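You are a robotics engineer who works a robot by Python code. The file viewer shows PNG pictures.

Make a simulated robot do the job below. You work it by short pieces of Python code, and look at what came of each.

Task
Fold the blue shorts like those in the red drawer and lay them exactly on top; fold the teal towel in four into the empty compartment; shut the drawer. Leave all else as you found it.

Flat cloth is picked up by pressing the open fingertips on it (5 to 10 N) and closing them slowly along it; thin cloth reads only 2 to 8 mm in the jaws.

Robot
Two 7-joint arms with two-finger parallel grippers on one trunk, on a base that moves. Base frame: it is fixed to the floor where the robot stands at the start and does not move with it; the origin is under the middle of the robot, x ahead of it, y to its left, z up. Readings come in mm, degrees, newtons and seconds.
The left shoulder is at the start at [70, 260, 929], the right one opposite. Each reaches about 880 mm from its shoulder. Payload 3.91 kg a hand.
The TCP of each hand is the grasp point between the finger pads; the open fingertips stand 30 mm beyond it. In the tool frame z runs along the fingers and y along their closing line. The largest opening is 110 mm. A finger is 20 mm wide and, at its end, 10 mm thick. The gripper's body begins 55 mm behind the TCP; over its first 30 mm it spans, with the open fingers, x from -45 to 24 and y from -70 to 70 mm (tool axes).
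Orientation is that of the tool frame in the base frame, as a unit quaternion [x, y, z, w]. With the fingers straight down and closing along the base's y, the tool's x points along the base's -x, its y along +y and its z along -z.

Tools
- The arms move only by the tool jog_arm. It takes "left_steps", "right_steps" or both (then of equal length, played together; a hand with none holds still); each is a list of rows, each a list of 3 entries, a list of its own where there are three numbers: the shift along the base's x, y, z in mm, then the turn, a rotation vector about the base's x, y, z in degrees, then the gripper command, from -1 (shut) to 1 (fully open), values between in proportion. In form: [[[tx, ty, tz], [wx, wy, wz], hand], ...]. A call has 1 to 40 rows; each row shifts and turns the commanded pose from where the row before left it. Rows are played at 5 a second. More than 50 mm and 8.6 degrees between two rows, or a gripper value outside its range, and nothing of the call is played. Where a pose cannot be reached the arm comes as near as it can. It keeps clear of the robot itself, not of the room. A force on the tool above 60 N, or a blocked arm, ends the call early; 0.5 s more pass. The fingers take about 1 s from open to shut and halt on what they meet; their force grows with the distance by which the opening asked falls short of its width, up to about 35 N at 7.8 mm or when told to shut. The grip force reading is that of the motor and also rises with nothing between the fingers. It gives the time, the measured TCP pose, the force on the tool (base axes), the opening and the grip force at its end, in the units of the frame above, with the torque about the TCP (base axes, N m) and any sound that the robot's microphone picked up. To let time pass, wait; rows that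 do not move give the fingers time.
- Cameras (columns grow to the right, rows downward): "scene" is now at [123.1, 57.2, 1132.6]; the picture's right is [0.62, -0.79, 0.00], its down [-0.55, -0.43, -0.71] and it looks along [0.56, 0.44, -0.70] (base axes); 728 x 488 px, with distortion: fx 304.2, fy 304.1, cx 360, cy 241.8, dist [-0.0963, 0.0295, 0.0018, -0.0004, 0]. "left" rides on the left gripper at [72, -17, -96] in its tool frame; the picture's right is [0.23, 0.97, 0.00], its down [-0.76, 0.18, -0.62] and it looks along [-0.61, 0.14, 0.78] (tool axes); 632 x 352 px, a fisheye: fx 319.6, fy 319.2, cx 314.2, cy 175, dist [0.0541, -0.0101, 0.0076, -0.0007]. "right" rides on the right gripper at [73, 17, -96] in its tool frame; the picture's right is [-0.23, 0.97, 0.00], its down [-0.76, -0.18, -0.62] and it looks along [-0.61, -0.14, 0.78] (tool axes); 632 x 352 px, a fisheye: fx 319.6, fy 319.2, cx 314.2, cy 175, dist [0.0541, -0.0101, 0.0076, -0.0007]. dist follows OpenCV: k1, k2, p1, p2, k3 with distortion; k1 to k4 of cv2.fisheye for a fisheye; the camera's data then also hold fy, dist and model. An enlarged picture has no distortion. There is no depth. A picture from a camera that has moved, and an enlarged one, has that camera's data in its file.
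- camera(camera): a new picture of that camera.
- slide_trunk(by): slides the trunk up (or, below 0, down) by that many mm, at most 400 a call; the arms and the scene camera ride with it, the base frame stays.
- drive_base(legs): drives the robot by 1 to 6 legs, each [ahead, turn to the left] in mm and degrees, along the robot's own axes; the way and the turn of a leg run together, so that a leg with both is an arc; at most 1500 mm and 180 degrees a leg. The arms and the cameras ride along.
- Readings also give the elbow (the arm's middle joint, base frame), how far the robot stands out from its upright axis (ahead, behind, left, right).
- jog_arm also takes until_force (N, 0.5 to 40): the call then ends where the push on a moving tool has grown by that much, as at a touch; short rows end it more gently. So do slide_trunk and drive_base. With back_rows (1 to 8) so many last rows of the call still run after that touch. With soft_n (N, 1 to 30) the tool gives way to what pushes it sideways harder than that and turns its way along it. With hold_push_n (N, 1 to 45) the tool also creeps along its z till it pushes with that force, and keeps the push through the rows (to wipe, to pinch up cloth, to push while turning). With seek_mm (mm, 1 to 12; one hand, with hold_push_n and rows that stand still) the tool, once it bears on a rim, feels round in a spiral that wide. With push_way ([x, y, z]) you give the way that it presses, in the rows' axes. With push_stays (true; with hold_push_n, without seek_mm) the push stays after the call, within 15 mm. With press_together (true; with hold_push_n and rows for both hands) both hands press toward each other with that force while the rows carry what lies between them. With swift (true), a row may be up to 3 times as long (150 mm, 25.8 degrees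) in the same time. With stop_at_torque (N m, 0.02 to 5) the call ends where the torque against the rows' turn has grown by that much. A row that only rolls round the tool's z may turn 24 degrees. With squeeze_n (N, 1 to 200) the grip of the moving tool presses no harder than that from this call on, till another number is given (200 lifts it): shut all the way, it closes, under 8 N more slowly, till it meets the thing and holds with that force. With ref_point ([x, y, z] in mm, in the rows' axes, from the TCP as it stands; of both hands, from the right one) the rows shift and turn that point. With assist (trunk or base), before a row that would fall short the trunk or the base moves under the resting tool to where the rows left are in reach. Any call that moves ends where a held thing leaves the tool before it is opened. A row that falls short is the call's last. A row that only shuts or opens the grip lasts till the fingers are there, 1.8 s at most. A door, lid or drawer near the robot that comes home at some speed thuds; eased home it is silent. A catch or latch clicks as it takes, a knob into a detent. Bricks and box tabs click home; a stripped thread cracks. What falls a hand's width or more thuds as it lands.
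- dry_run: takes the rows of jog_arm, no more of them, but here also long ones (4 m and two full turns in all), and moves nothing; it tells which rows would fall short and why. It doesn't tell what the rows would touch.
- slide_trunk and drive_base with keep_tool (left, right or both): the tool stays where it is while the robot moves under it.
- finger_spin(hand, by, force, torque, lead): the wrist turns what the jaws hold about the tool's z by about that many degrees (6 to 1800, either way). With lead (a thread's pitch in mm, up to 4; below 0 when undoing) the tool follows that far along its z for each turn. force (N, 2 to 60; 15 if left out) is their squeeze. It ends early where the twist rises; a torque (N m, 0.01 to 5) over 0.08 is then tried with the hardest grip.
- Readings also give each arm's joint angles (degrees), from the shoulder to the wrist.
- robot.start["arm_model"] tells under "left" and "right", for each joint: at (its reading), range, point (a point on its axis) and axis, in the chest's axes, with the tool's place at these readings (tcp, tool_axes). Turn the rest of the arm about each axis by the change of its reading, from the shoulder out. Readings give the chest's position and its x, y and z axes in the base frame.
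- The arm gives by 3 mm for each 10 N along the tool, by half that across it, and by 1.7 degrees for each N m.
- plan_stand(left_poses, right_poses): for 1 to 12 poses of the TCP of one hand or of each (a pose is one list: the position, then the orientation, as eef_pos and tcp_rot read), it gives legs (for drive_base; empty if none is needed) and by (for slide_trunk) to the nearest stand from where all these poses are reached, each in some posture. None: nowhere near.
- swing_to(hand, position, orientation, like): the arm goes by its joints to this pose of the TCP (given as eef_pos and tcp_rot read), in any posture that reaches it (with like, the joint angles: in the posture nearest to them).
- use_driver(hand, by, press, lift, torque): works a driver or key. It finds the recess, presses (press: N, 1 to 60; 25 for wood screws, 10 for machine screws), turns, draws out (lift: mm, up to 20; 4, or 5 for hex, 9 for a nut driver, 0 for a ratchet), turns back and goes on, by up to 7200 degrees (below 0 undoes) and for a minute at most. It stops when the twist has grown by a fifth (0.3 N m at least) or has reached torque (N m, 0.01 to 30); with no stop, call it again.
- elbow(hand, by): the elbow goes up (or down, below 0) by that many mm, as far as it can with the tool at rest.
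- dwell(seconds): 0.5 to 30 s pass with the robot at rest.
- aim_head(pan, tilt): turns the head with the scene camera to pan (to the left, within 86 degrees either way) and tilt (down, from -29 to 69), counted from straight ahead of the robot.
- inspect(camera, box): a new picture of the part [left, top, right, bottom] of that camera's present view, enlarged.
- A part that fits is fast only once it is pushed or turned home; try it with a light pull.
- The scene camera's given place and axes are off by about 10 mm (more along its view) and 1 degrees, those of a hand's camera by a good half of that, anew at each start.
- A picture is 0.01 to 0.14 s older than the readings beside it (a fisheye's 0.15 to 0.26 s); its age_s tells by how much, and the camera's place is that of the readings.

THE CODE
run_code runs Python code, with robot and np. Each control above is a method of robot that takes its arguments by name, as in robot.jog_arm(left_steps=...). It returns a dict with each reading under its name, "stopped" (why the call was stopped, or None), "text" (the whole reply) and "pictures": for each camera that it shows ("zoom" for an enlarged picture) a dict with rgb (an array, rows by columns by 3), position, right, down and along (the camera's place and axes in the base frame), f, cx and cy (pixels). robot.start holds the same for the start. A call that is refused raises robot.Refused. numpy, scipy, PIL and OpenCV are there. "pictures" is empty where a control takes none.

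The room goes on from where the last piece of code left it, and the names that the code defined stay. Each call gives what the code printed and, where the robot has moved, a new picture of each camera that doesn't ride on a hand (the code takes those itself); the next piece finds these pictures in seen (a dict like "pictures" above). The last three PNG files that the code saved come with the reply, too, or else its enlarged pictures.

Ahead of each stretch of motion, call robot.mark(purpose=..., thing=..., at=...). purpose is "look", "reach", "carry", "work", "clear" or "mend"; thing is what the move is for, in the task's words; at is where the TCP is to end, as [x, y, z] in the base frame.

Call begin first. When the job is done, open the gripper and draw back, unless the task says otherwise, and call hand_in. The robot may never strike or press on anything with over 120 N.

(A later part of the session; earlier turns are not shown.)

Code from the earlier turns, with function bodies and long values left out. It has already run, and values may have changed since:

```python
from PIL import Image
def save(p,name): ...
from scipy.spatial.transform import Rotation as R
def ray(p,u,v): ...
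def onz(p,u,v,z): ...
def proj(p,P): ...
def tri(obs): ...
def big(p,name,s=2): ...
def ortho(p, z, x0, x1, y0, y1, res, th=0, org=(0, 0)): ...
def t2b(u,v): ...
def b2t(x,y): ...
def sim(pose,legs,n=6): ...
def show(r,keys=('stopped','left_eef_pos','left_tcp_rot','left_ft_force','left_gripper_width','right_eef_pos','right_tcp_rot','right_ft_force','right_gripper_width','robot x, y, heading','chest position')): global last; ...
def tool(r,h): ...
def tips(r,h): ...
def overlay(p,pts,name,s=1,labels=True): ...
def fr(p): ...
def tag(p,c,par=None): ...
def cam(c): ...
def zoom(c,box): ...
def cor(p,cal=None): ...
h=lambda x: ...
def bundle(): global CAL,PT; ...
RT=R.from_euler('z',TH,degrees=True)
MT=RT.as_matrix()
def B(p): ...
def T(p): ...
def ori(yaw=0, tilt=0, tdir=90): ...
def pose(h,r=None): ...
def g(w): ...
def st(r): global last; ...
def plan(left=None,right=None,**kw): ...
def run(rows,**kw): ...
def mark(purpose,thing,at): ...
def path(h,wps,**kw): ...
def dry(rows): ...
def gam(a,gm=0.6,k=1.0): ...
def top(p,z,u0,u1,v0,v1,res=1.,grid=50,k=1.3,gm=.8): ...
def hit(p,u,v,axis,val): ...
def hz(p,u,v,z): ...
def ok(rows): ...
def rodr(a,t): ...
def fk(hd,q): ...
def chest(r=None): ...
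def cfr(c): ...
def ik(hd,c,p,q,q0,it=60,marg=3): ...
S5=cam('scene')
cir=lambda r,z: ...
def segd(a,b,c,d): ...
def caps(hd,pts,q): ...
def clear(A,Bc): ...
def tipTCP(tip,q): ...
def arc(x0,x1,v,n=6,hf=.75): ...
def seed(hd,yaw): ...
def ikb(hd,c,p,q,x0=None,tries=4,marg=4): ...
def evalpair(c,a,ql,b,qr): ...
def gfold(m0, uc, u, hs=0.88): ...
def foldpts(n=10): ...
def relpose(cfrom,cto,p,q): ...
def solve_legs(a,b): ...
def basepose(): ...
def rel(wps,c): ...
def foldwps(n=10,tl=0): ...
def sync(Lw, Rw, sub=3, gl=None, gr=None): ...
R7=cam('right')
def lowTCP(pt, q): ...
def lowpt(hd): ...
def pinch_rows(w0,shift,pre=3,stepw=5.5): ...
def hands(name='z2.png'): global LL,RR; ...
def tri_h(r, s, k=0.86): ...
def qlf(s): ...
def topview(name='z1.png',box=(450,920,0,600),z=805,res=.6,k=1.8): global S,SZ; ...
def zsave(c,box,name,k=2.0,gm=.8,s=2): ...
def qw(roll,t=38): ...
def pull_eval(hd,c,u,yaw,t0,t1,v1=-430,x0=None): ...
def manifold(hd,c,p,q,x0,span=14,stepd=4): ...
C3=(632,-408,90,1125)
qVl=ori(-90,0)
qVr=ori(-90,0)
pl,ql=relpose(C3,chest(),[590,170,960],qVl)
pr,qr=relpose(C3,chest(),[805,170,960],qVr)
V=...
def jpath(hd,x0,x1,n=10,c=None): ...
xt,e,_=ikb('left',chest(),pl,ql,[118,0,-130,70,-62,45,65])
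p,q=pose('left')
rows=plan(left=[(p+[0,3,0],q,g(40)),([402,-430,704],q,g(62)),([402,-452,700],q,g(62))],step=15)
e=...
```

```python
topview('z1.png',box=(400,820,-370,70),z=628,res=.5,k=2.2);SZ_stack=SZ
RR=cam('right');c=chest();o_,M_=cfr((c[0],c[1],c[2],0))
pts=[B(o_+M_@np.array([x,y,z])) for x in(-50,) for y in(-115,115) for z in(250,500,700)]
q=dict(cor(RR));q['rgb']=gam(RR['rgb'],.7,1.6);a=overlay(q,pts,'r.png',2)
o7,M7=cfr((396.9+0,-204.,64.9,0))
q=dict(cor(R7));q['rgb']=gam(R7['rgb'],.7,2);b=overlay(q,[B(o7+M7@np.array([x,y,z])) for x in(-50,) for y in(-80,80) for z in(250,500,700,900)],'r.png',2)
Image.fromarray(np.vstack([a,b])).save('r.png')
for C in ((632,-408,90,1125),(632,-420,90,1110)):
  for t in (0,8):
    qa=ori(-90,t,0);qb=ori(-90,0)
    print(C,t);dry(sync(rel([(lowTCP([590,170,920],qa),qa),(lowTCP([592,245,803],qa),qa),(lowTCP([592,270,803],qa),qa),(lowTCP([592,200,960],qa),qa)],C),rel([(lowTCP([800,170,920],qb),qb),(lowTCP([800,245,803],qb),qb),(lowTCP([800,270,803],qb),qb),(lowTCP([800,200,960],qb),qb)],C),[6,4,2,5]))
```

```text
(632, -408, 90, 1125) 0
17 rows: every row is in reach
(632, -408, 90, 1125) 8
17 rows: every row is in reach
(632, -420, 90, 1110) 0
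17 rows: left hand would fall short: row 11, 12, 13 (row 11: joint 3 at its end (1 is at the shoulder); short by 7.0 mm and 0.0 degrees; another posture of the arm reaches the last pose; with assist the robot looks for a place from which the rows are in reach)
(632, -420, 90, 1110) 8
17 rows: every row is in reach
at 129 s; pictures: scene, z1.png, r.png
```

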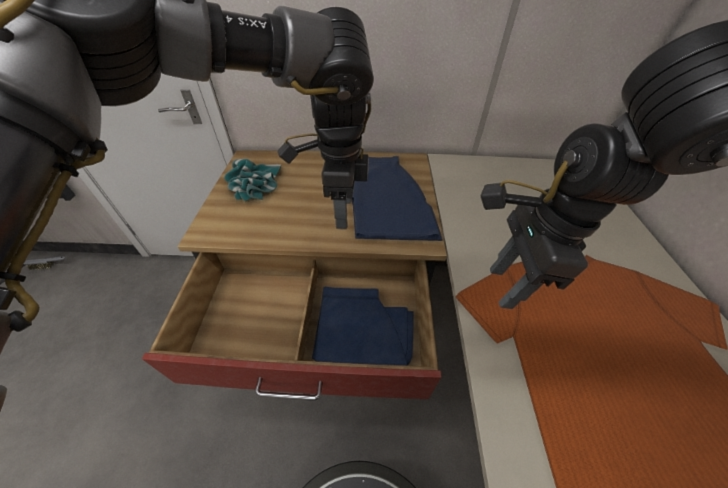

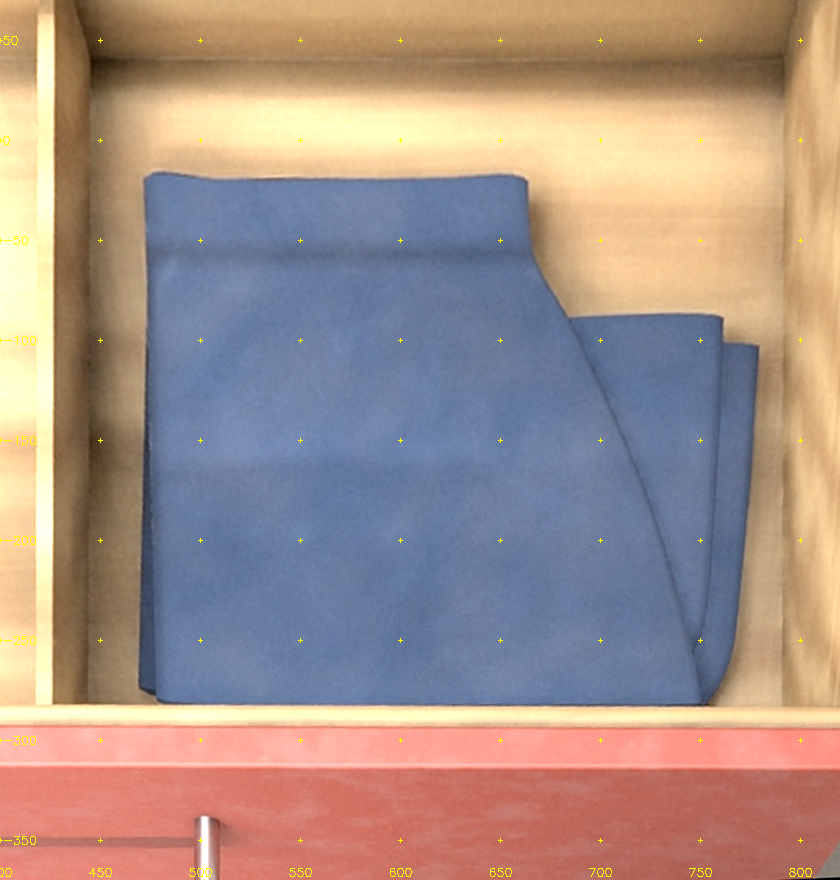

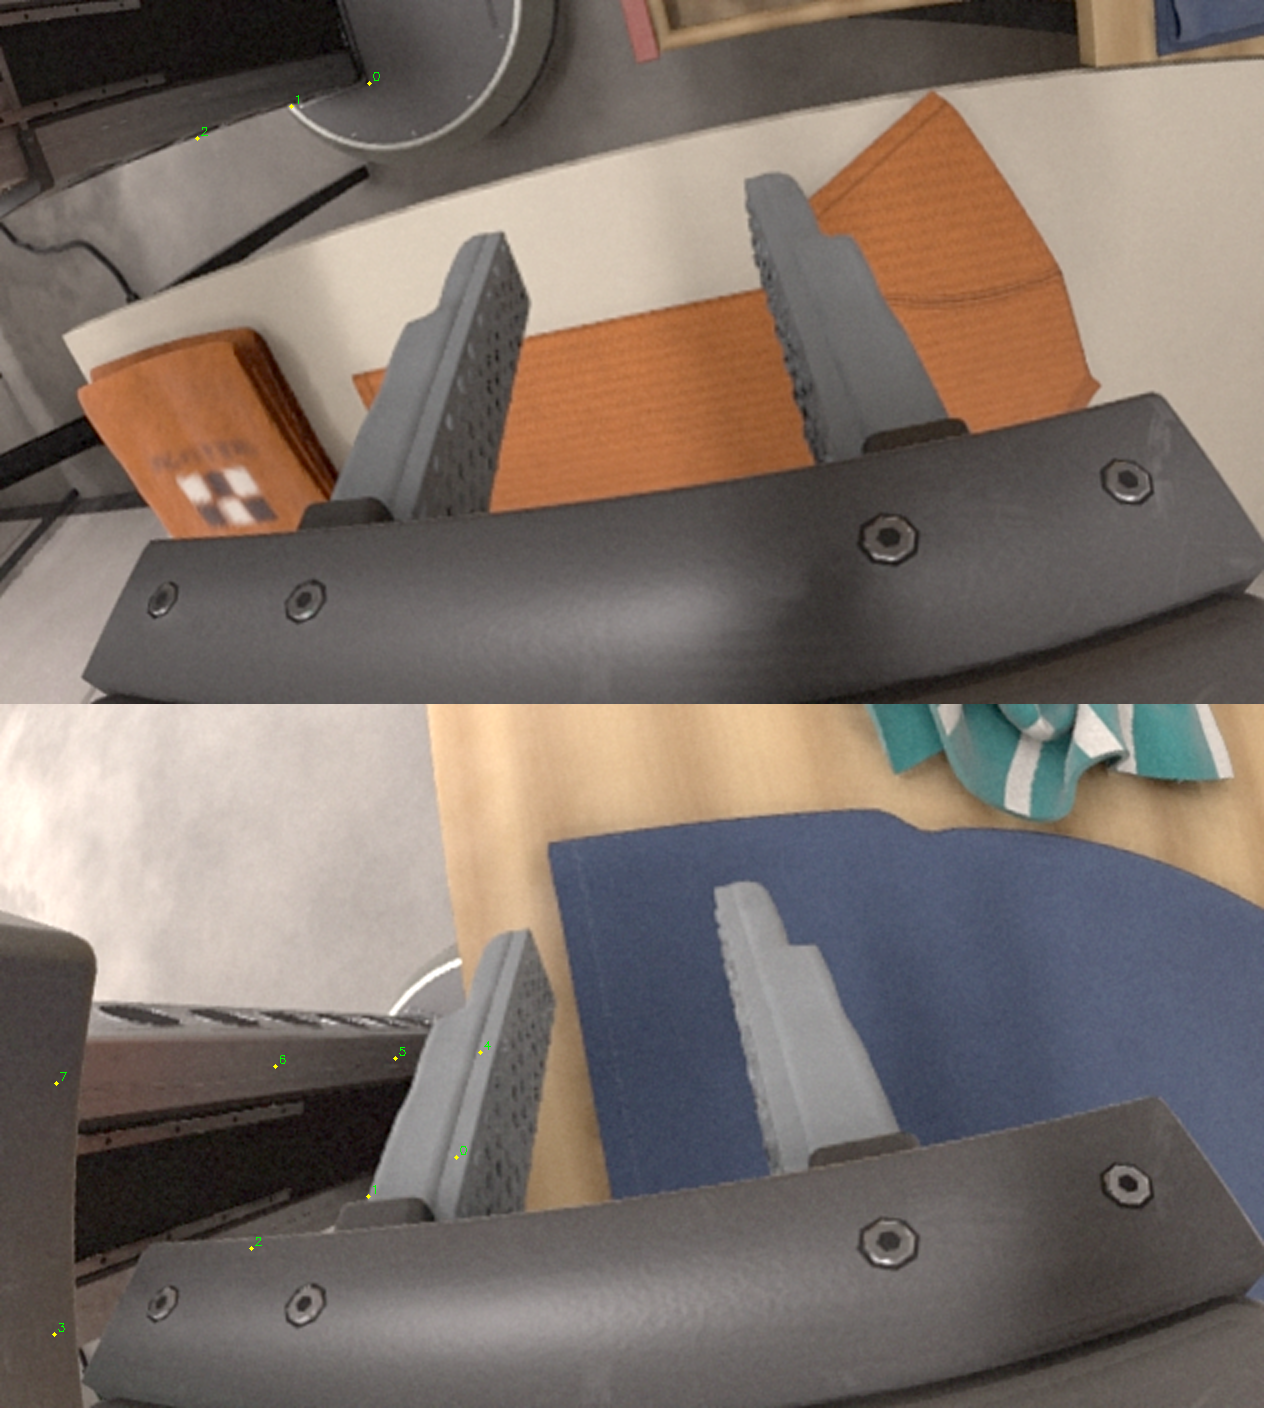

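```python
def hitx(p,u,v,oo,MM,x):
    o,d=ray(cor(p),u,v);o=MM.T@(T(o)-oo);d=MM.T@(d@MT);return o+d*(x-o[0])/d[0]
for x in(-50,50,100,160): print(x,hitx(R7,h(90),h(1000-704),o7,M7,x)-[0,0,1199],hitx(R7,h(72),h(1250-704),o7,M7,x)-[0,0,1199],hitx(RR,h(35),h(160),o_,M_,x)-[0,0,1317])
zsave('right',[0,0,110,130],'z1.png',k=2,gm=.7,s=1.5)
# chest front edge as seen by the head
oS,MS=cfr((430.1,-701.7,91.65,0))
for z in(1190,1210,1230): print(MS.T@(hz(S5,360,295,z)-oS))
```

```text
-50 [ -50.   126.1 -315.4] [ -50.   -25.8 -315.6] [ -50.   -83.2 -413.4]
50 [  50.   145.1 -244.3] [  50.    39.7 -244.4] [  50.   -96.6 -336.9]
100 [ 100.   154.6 -208.8] [ 100.    72.5 -208.9] [ 100.  -103.3 -298.6]
160 [ 160.   166.1 -166.1] [ 160.   111.8 -166.2] [ 160.  -111.4 -252.7]
[ 137.2   -7.4 1190. ]
[ 133.3   -7.3 1210. ]
[ 129.4   -7.2 1230. ]
at 129 s; pictures: z1.png
```

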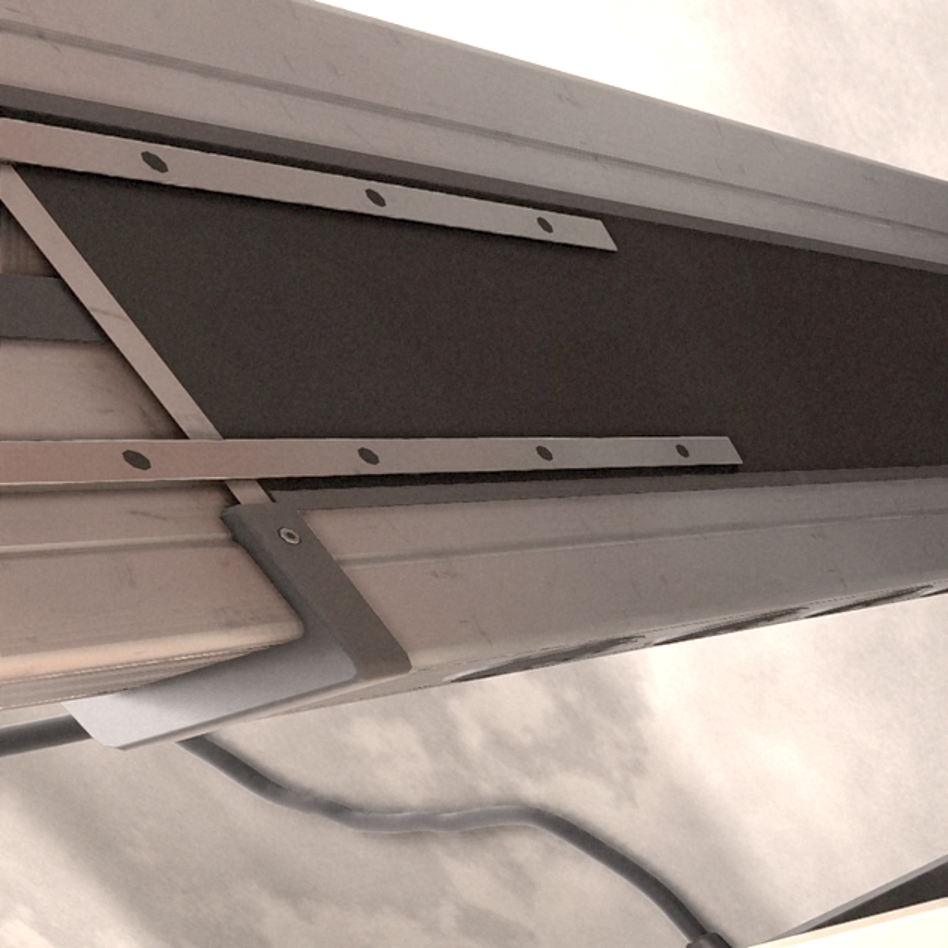

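```python
mark('reach','blue shorts',[800,265,832])
C3=(632,-412,90,chest()[3])
qa=ori(-90,6,0);qb=ori(-90,0)
pl,ql=relpose(C3,chest(),[580,190,1145],qa);pr,qr=relpose(C3,chest(),[800,190,1145],qb)
rows=plan(left=[(pl,ql,g(50))],right=[(pr,qr,g(50))])
if ok(rows):
    run(rows)
    legs=solve_legs(basepose(),C3[:3]);print(legs)
    r=robot.drive_base(legs=legs);st(r)
    r=robot.slide_trunk(by=1122-chest()[3]);st(r)
    hands();
    Image.fromarray(np.hstack([top(LL,806,500,900,100,420,0.6,k=1.8),top(RR,806,500,900,100,420,0.6,k=1.8)])).save('z3.png')
    topview()
```

```text
6 rows: every row is in reach
t 130.2 stopped None base [ 634.3 -765. ] 88.8 chest z 1316.3
  left [ 593.  -158.2 1145.2] z [0.1, -0.01, -0.99] y [0.02, 1.0, -0.0] F [-0.1  0.2 -0.4] w 50.8 gf 0.1 J [114, 2, -120, 72, -63, 33, 73]
  right [ 812.5 -163.9 1145.2] z [-0.01, 0.0, -1.0] y [0.02, 1.0, 0.0] F [ 0.1 -0.2  0. ] w 49.8 gf 0.0 J [114, 14, -120, 79, -71, 28, -116]
   ["left joints allow a turn about the tool's z of: [260.0, -110.0]", "right joints allow a turn about the tool's z of: [290.0, -70.0]", 'stops so far: 1, the hardest at 76 N']
[[176.53923261347128, 2.6194797815322106], [176.53923261347128, -1.3694797815318884]]
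t 133.7 stopped None base [ 628.4 -407.7] 89.3 chest z 1316.3
  left [ 581.5  194.3 1146.2] z [0.1, -0.0, -0.99] y [0.0, 1.0, -0.0] F [-0.   0.2 -0.4] w 50.8 gf 0.0 J [114, 2, -120, 72, -63, 33, 73]
  right [ 800.8  192.7 1145.8] z [0.0, 0.0, -1.0] y [0.0, 1.0, 0.0] F [ 0.   0.  -0.1] w 49.8 gf 0.2 J [114, 13, -120, 79, -71, 28, -116]
   ['stops so far: 1, the hardest at 76 N']
t 136.7 stopped None base [ 628.4 -407.7] 89.3 chest z 1122.7
  left [581.3 195.5 952.3] z [0.1, -0.0, -0.99] y [0.0, 1.0, -0.0] F [-0.1  0.1 -0.5] w 50.8 gf 0.1 J [114, 2, -120, 72, -63, 33, 73]
  right [800.9 194.1 951.2] z [0.0, 0.0, -1.0] y [0.0, 1.0, 0.0] F [-0.3  0.2  0. ] w 49.8 gf 0.0 J [114, 13, -120, 79, -71, 28, -116]
   ['stops so far: 1, the hardest at 76 N']
at 137 s; pictures: scene, z2.png, z3.png, z1.png
```

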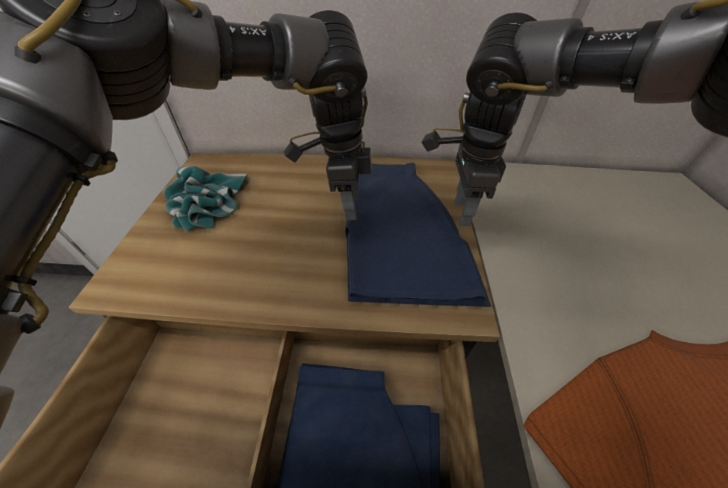

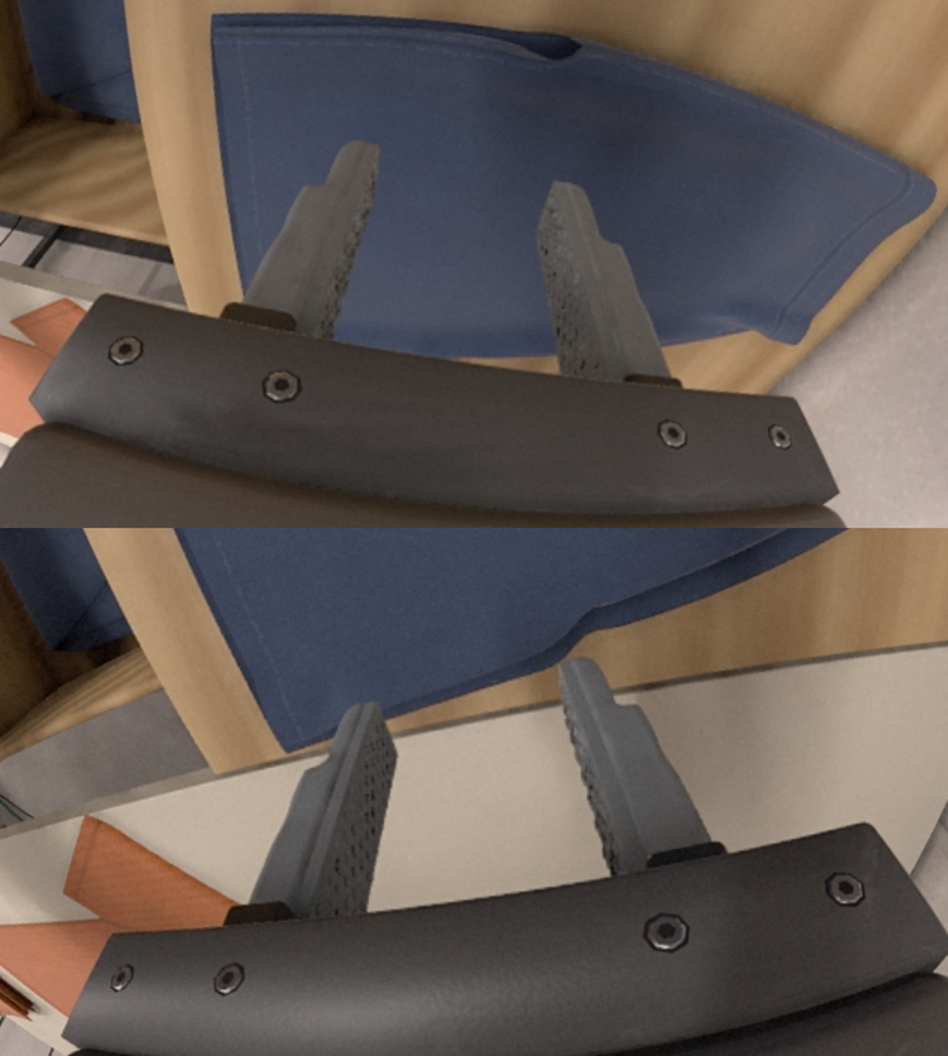

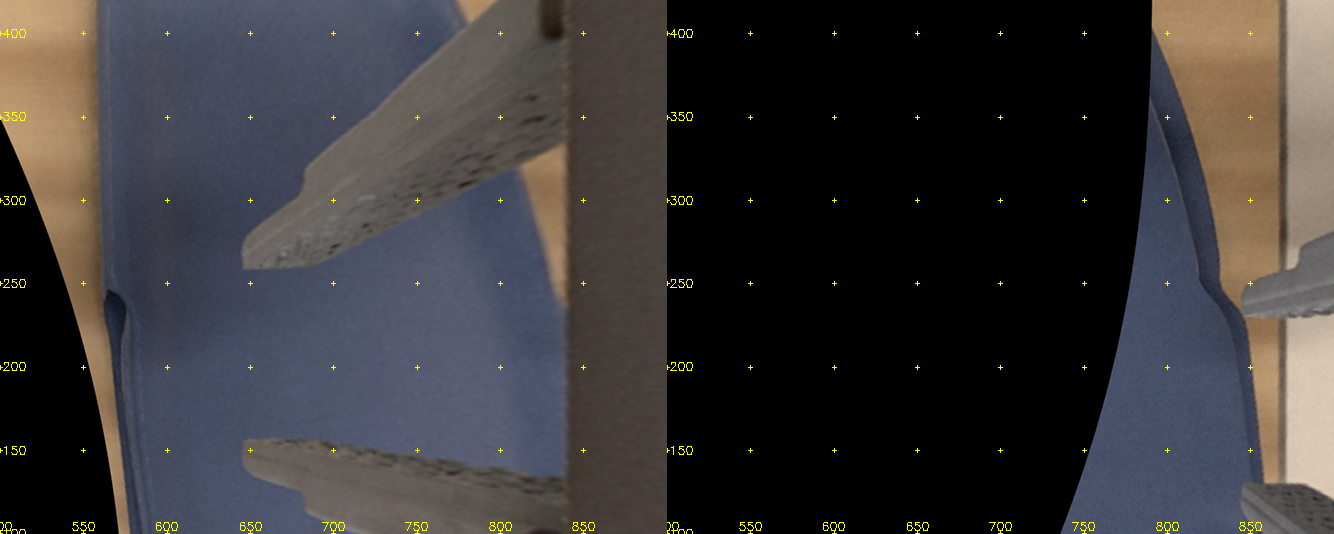

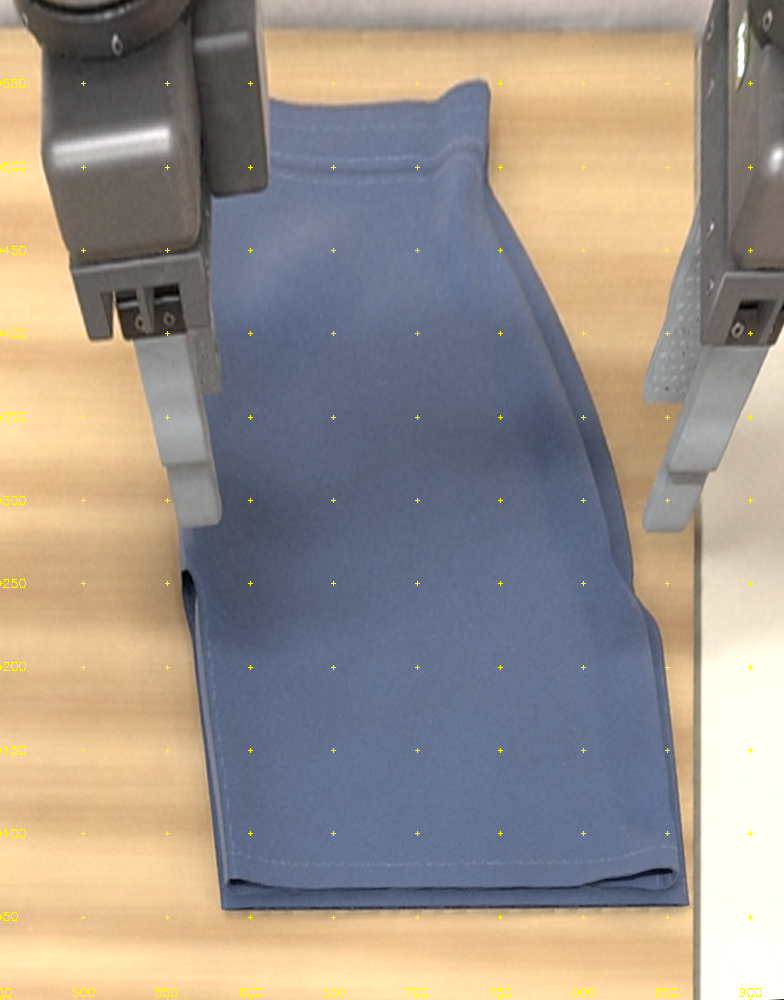

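```python
rows=plan(left=[(lowTCP([590,262,860],qa),qa,g(52)),(lowTCP([590,266,814],qa),)],right=[(lowTCP([789,262,860],qb),qb,g(52)),(lowTCP([789,266,814],qb),)],step=35)
if ok(rows):
    run(rows)
    pr_=pinch_rows(52,[0,0,0],pre=5)
    r=run({'left_steps':pr_,'right_steps':pr_},hold_push_n=8,push_way=[0,0,-1]);print(lowpt('left'),lowpt('right'))
    hands();topview()
```

```text
5 rows: every row is in reach
t 138.1 stopped None base [ 628.4 -407.7] 89.3 chest z 1122.7
  left [596.7 266.1 843.9] z [0.1, -0.0, -0.99] y [0.0, 1.0, -0.0] F [ 0.   0.1 -0.2] w 50.8 gf 0.0 J [98, -12, -137, 37, -56, 45, 62]
  right [788.9 265.7 843.9] z [0.0, -0.0, -1.0] y [-0.0, 1.0, -0.0] F [-0.3 -0.1  0.2] w 52.8 gf 0.1 J [100, 0, -132, 48, -63, 35, -128]
   ["left joints allow a turn about the tool's z of: [250.0, -130.0]", "right joints allow a turn about the tool's z of: [320.0, -60.0]", 'stops so far: 1, the hardest at 76 N']
t 148.1 stopped None base [ 628.4 -407.7] 89.3 chest z 1122.7
  left [597.3 266.1 835.1] z [0.11, 0.0, -0.99] y [-0.0, 1.0, 0.0] F [2.4 0.9 8.4] w 8.6 gf 16.7 J [96, -12, -136, 37, -55, 44, 62]
  right [787.9 265.9 834.7] z [-0.0, 0.0, -1.0] y [0.0, 1.0, 0.0] F [-2.2  0.4  7.3] w 3.6 gf 34.4 J [99, 0, -132, 47, -62, 34, -128]
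   ["left joints allow a turn about the tool's z of: [250.0, -130.0]", "right joints allow a turn about the tool's z of: [320.0, -60.0]", 'stops so far: 1, the hardest at 76 N']
[590.6 266.2 804.2] [787.8 266.  804.7]
at 148 s; pictures: scene, z2.png, z1.png
```

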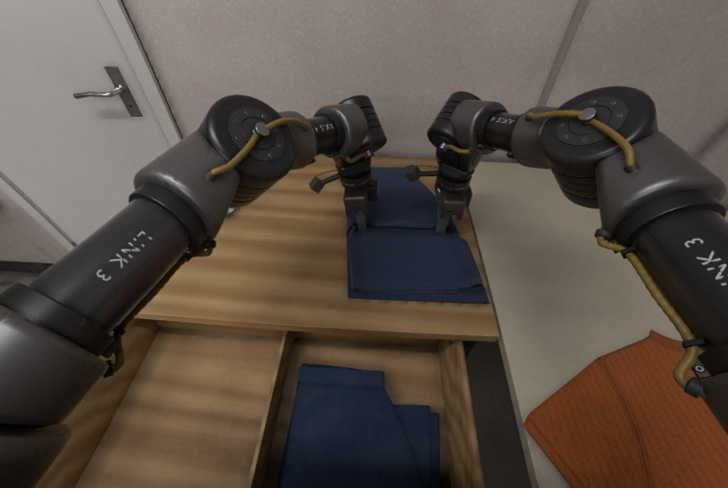

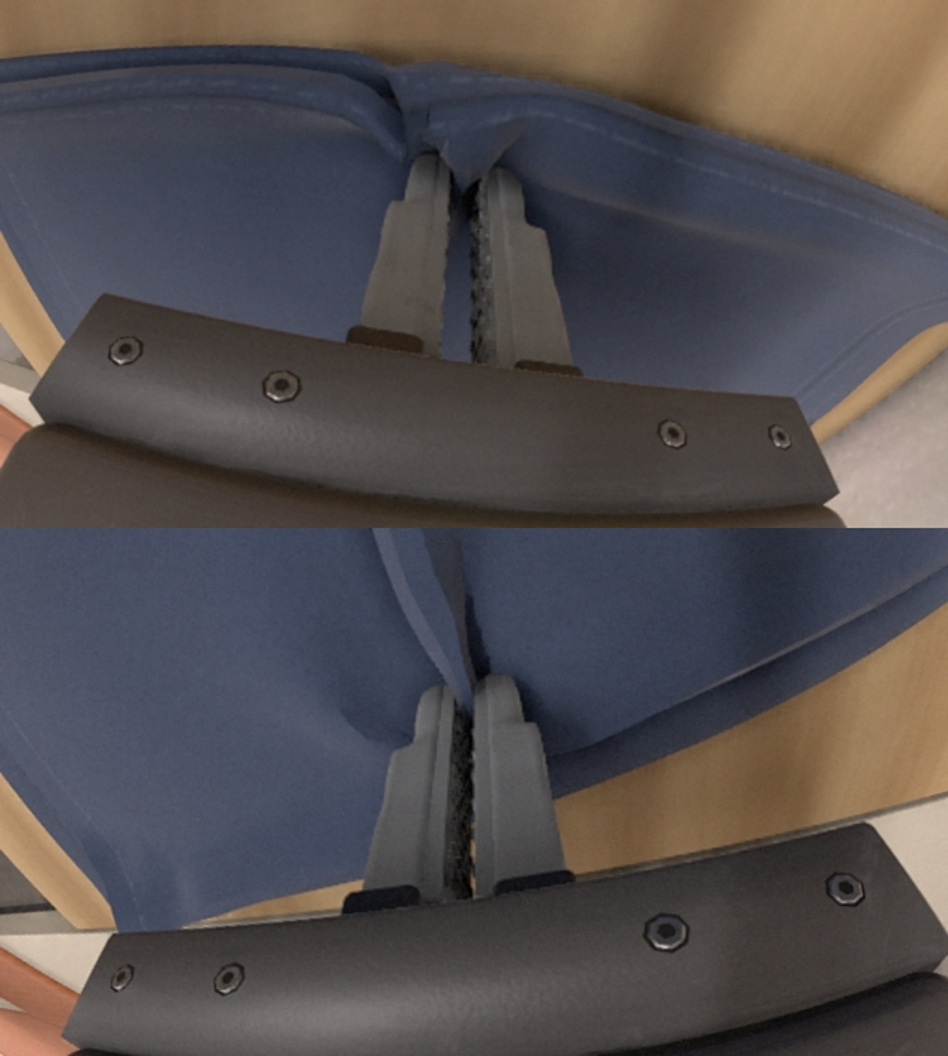

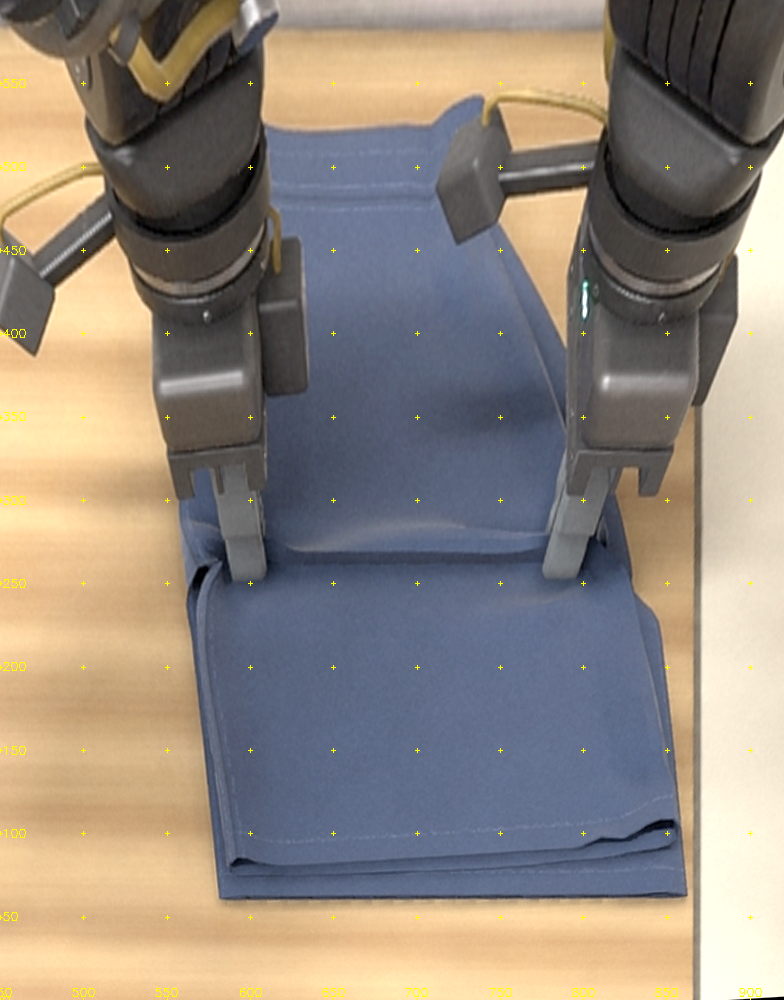

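```python
mark('mend','blue shorts',[780,298,835])
op=[[[0,0,0],[0,0,0],g(w)] for w in(20,36,52)]
r=run({'left_steps':op,'right_steps':op},hold_push_n=6,push_way=[0,0,-1])
def qedge(side,roll,tilt=10,yaw=180):
    # side=+1: outer finger on the +u side, and lower
    return R.from_euler('y',side*roll,degrees=True)*ori(yaw,tilt)
qa=qedge(-1,4.5);qb=qedge(1,4)
pL,qL0=pose('left');pR,qR0=pose('right')
rows=plan(left=[(pL+[0,0,30],qL0),(lowTCP([575,280,870],qa),qa,g(42))],right=[(pR+[0,0,30],qR0),(lowTCP([806,280,870],qb),qb,g(48))],step=30)
if ok(rows):
    run(rows);hands();topview()
    Image.fromarray(np.hstack([top(LL,806,500,700,200,400,0.3,k=1.8),top(RR,806,700,900,200,400,0.3,k=1.8)])).save('z3.png')
```

```text
t 149.7 stopped None base [ 628.4 -407.7] 89.3 chest z 1122.6
  left [597.5 265.1 835.1] z [0.11, 0.0, -0.99] y [-0.0, 1.0, 0.0] F [1.7 1.  6.1] w 51.2 gf 0.1 J [97, -12, -136, 37, -56, 43, 62]
  right [788.8 264.9 834.7] z [0.0, 0.0, -1.0] y [-0.0, 1.0, 0.0] F [ 0.2 -0.1  6.7] w 51.2 gf 0.1 J [99, 0, -132, 48, -62, 34, -128]
   ["left joints allow a turn about the tool's z of: [250.0, -130.0]", "right joints allow a turn about the tool's z of: [320.0, -60.0]", 'stops so far: 1, the hardest at 76 N']
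13 rows: every row is in reach
t 153.0 stopped None base [ 628.4 -407.7] 89.3 chest z 1121.8
  left [571.5 285.9 897.3] z [0.07, 0.18, -0.98] y [1.0, -0.0, 0.07] F [-0.1  0.4 -0.8] w 42.8 gf 0.0 J [105, -4, -128, 52, -57, 29, -25]
  right [807.9 285.4 897.9] z [-0.07, 0.18, -0.98] y [1.0, 0.0, -0.07] F [-0.1 -0.1 -0.1] w 48.8 gf 0.1 J [100, 12, -106, 56, -73, 12, -44]
   ["left joints allow a turn about the tool's z of: [160.0, -220.0]", "right joints allow a turn about the tool's z of: [220.0, -150.0]", 'stops so far: 1, the hardest at 76 N']
at 153 s; pictures: scene, z2.png, z1.png, z3.png
```

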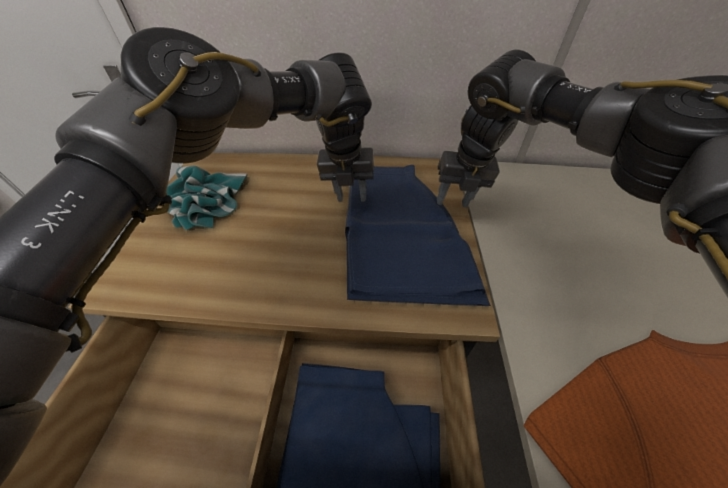

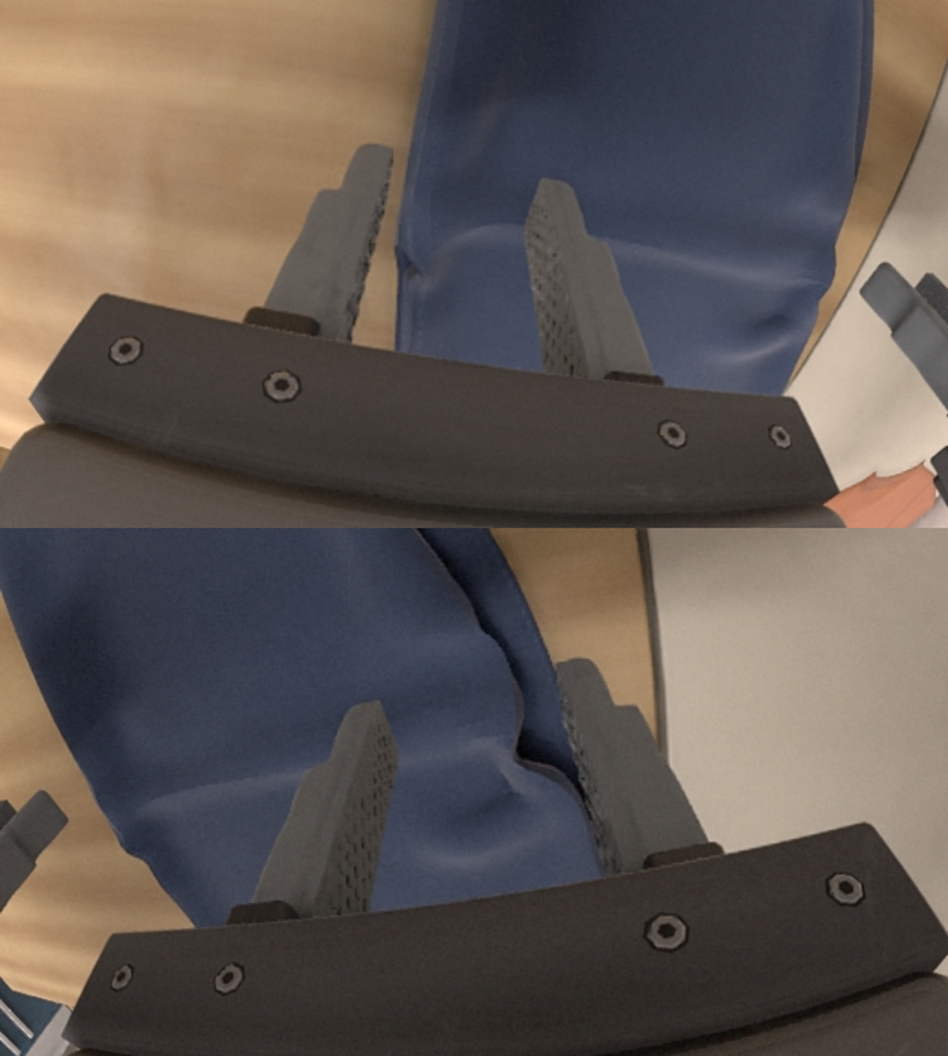

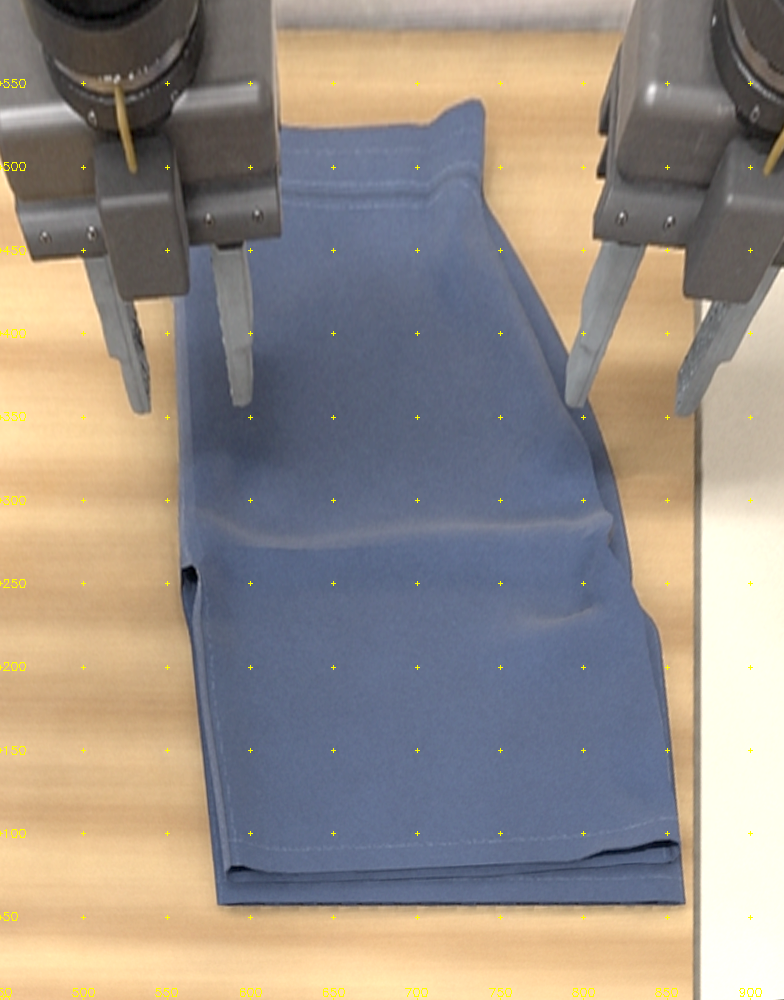

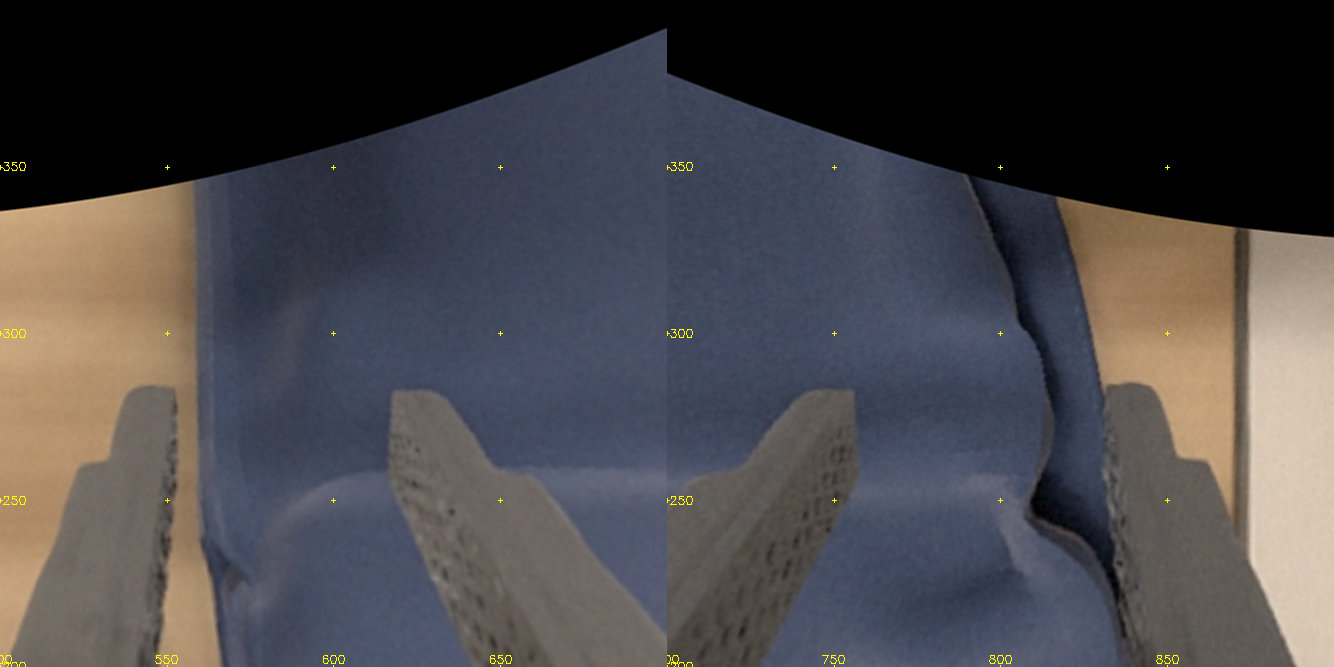

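```python
def innerTCP(pt,q,w,side):
    # TCP such that the inner finger's pad edge (middle of its tip) is at pt; outer finger on side*u
    M=q.as_matrix();sy=-side*np.sign(M[0,1])
    return np.array(pt,float)-30*M[:,2]-sy*w/2*M[:,1]
def edge_rows(w0,side,r0,r1,wf=10,n=8,pre=5,tilt=10,yaw=180):
    rows=[[[0,0,0],[0,0,0],g(w0)]]*pre;pp=None
    for i in range(n+1):
        w=w0*(1-i/n);roll=r0+(r1-r0)*(i/n)**1.5;q=qedge(side,roll,tilt,yaw);p=innerTCP([0,0,0],q,max(w,wf),side)
        if pp is not None: rows.append([(MT@(p-pp)).tolist(),(MT@(q*qq.inv()).as_rotvec(degrees=True)).tolist(),g(w)])
        pp,qq=p,q
    return rows+[[[0,0,0],[0,0,0],-1]]
qa=qedge(-1,4.5);qb=qedge(1,4)
mark('reach','blue shorts',innerTCP([778,297,806],qb,52,1))
rows=plan(left=[(innerTCP([595,297,818],qa,42,-1),qa,g(42))],right=[(innerTCP([778,297,818],qb,52,1),qb,g(52))],step=25)
if ok(rows):
    run(rows)
    r=run({'left_steps':edge_rows(42,-1,4.5,10),'right_steps':edge_rows(52,1,4,10)},hold_push_n=8,push_way=[0,0,-1]);print(lowpt('left'),lowpt('right'))
    hands();topview()
```

```text
3 rows: every row is in reach
t 154.1 stopped None base [ 628.4 -407.7] 89.3 chest z 1121.9
  left [572.1 291.6 845.1] z [0.08, 0.18, -0.98] y [1.0, -0.0, 0.08] F [-0.2  0.2 -0.6] w 42.8 gf 0.1 J [100, -5, -130, 48, -54, 27, -26]
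  right [806.8 292.1 844.9] z [-0.07, 0.17, -0.98] y [1.0, -0.0, -0.07] F [-0.1  0.   0.1] w 51.8 gf 0.1 J [94, 11, -108, 52, -69, 10, -46]
   ["left joints allow a turn about the tool's z of: [160.0, -240.0]", "right joints allow a turn about the tool's z of: [230.0, -150.0]", 'stops so far: 1, the hardest at 76 N']
t 157.3 stopped None base [ 628.4 -407.7] 89.3 chest z 1121.8
  left [584.6 291.  833.3] z [0.17, 0.18, -0.97] y [0.99, 0.0, 0.17] F [-1.4  0.3  7.5] w 9.0 gf 35.2 J [97, -4, -127, 49, -50, 25, -25]
  right [789.5 290.8 833.8] z [-0.17, 0.18, -0.97] y [0.98, -0.01, -0.17] F [ 1.7 -0.2  7. ] w 8.4 gf 17.0 J [92, 12, -105, 52, -65, 11, -45]
   ["left joints allow a turn about the tool's z of: [160.0, -240.0]", "right joints allow a turn about the tool's z of: [240.0, -150.0]", 'stops so far: 1, the hardest at 76 N']
[590.  286.5 802.5] [784.  286.3 803. ]
at 157 s; pictures: scene, z2.png, z1.png
```

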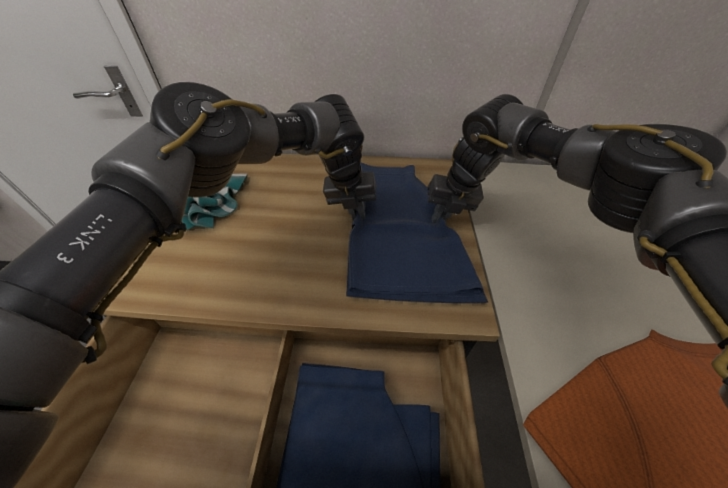

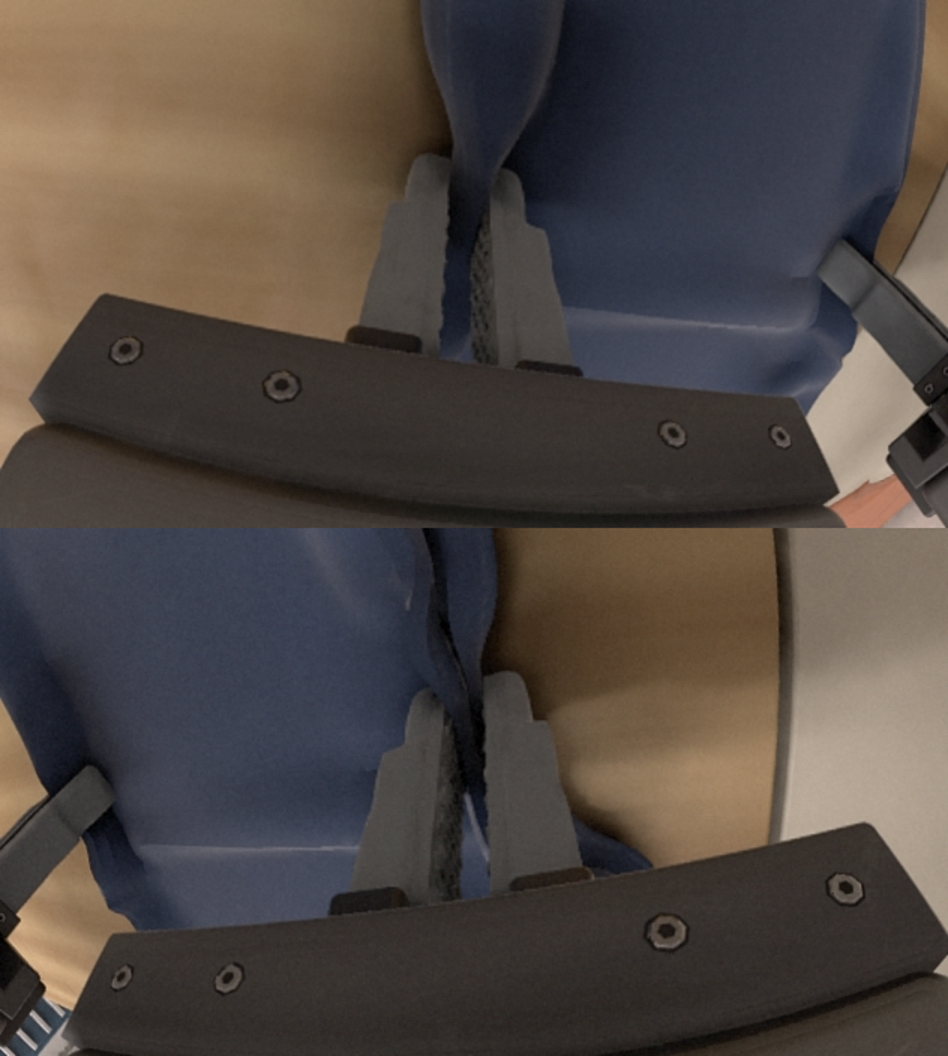

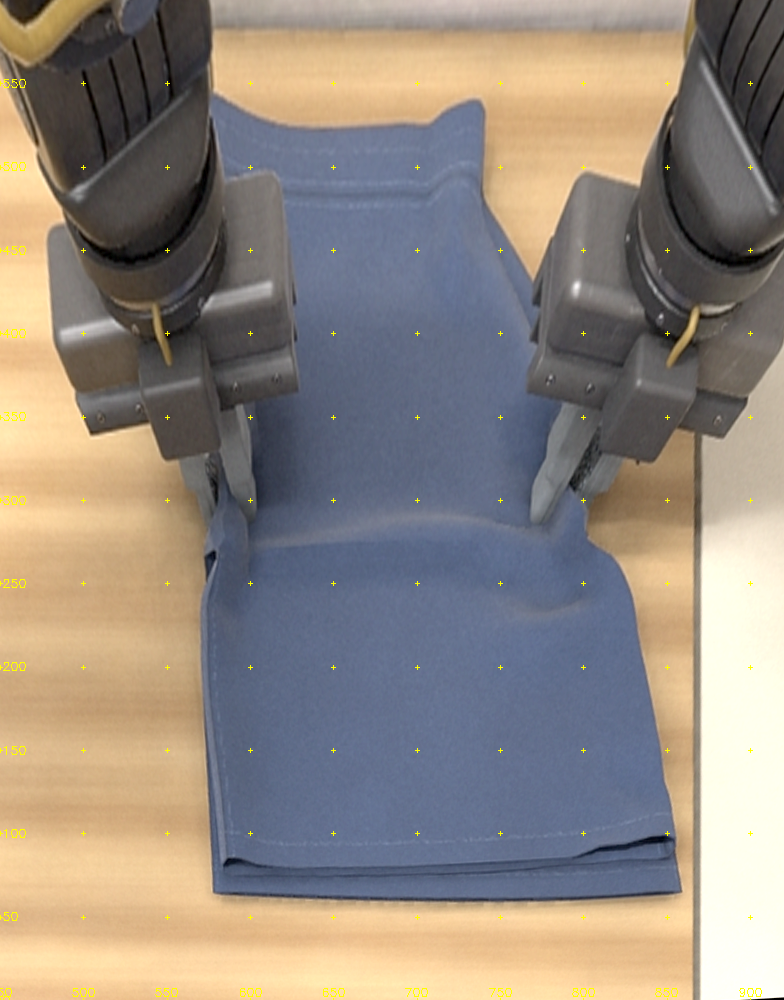

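```python
def tipc(hd):
    p,q=pose(hd);return p+30*q.as_matrix()[:,2]
def both(uL,uR,v,z,roll,tilt):
    a=qedge(-1,roll,tilt);b=qedge(1,roll,tilt);return (tipTCP([uL,v,z],a),a,-1),(tipTCP([uR,v,z],b),b,-1)
def moveboth(W,sub,**kw):
    rows=sync([w[0] for w in W],[w[1] for w in W],sub)
    if ok(rows): return run(rows,**kw)
print(tipc('left'),tipc('right'))
mark('carry','blue shorts',[700,-258,670])
moveboth([both(590,784,290,850,10,10),both(589,785,268,925,9,8)],[3,3]);hands()
zsave('scene',[310,150,510,310],'z1.png',k=1.8)
```

```text
[589.6 296.3 804.2] [784.4 296.1 804.7]
6 rows: every row is in reach
t 159.7 stopped None base [ 628.4 -407.7] 89.3 chest z 1123.0
  left [585.2 264.  949.4] z [0.16, 0.14, -0.98] y [0.99, -0.0, 0.16] F [ 0.5  0.2 -1.2] w 8.8 gf 34.9 J [110, 0, -121, 59, -59, 30, -23]
  right [788.7 264.3 950.1] z [-0.15, 0.13, -0.98] y [0.99, 0.0, -0.15] F [-0.6  0.3 -0.7] w 7.2 gf 12.5 J [106, 14, -109, 62, -72, 21, -38]
   ["left joints allow a turn about the tool's z of: [170.0, -210.0]", "right joints allow a turn about the tool's z of: [210.0, -160.0]", 'stops so far: 1, the hardest at 76 N']
at 160 s; pictures: scene, z2.png, z1.png
```

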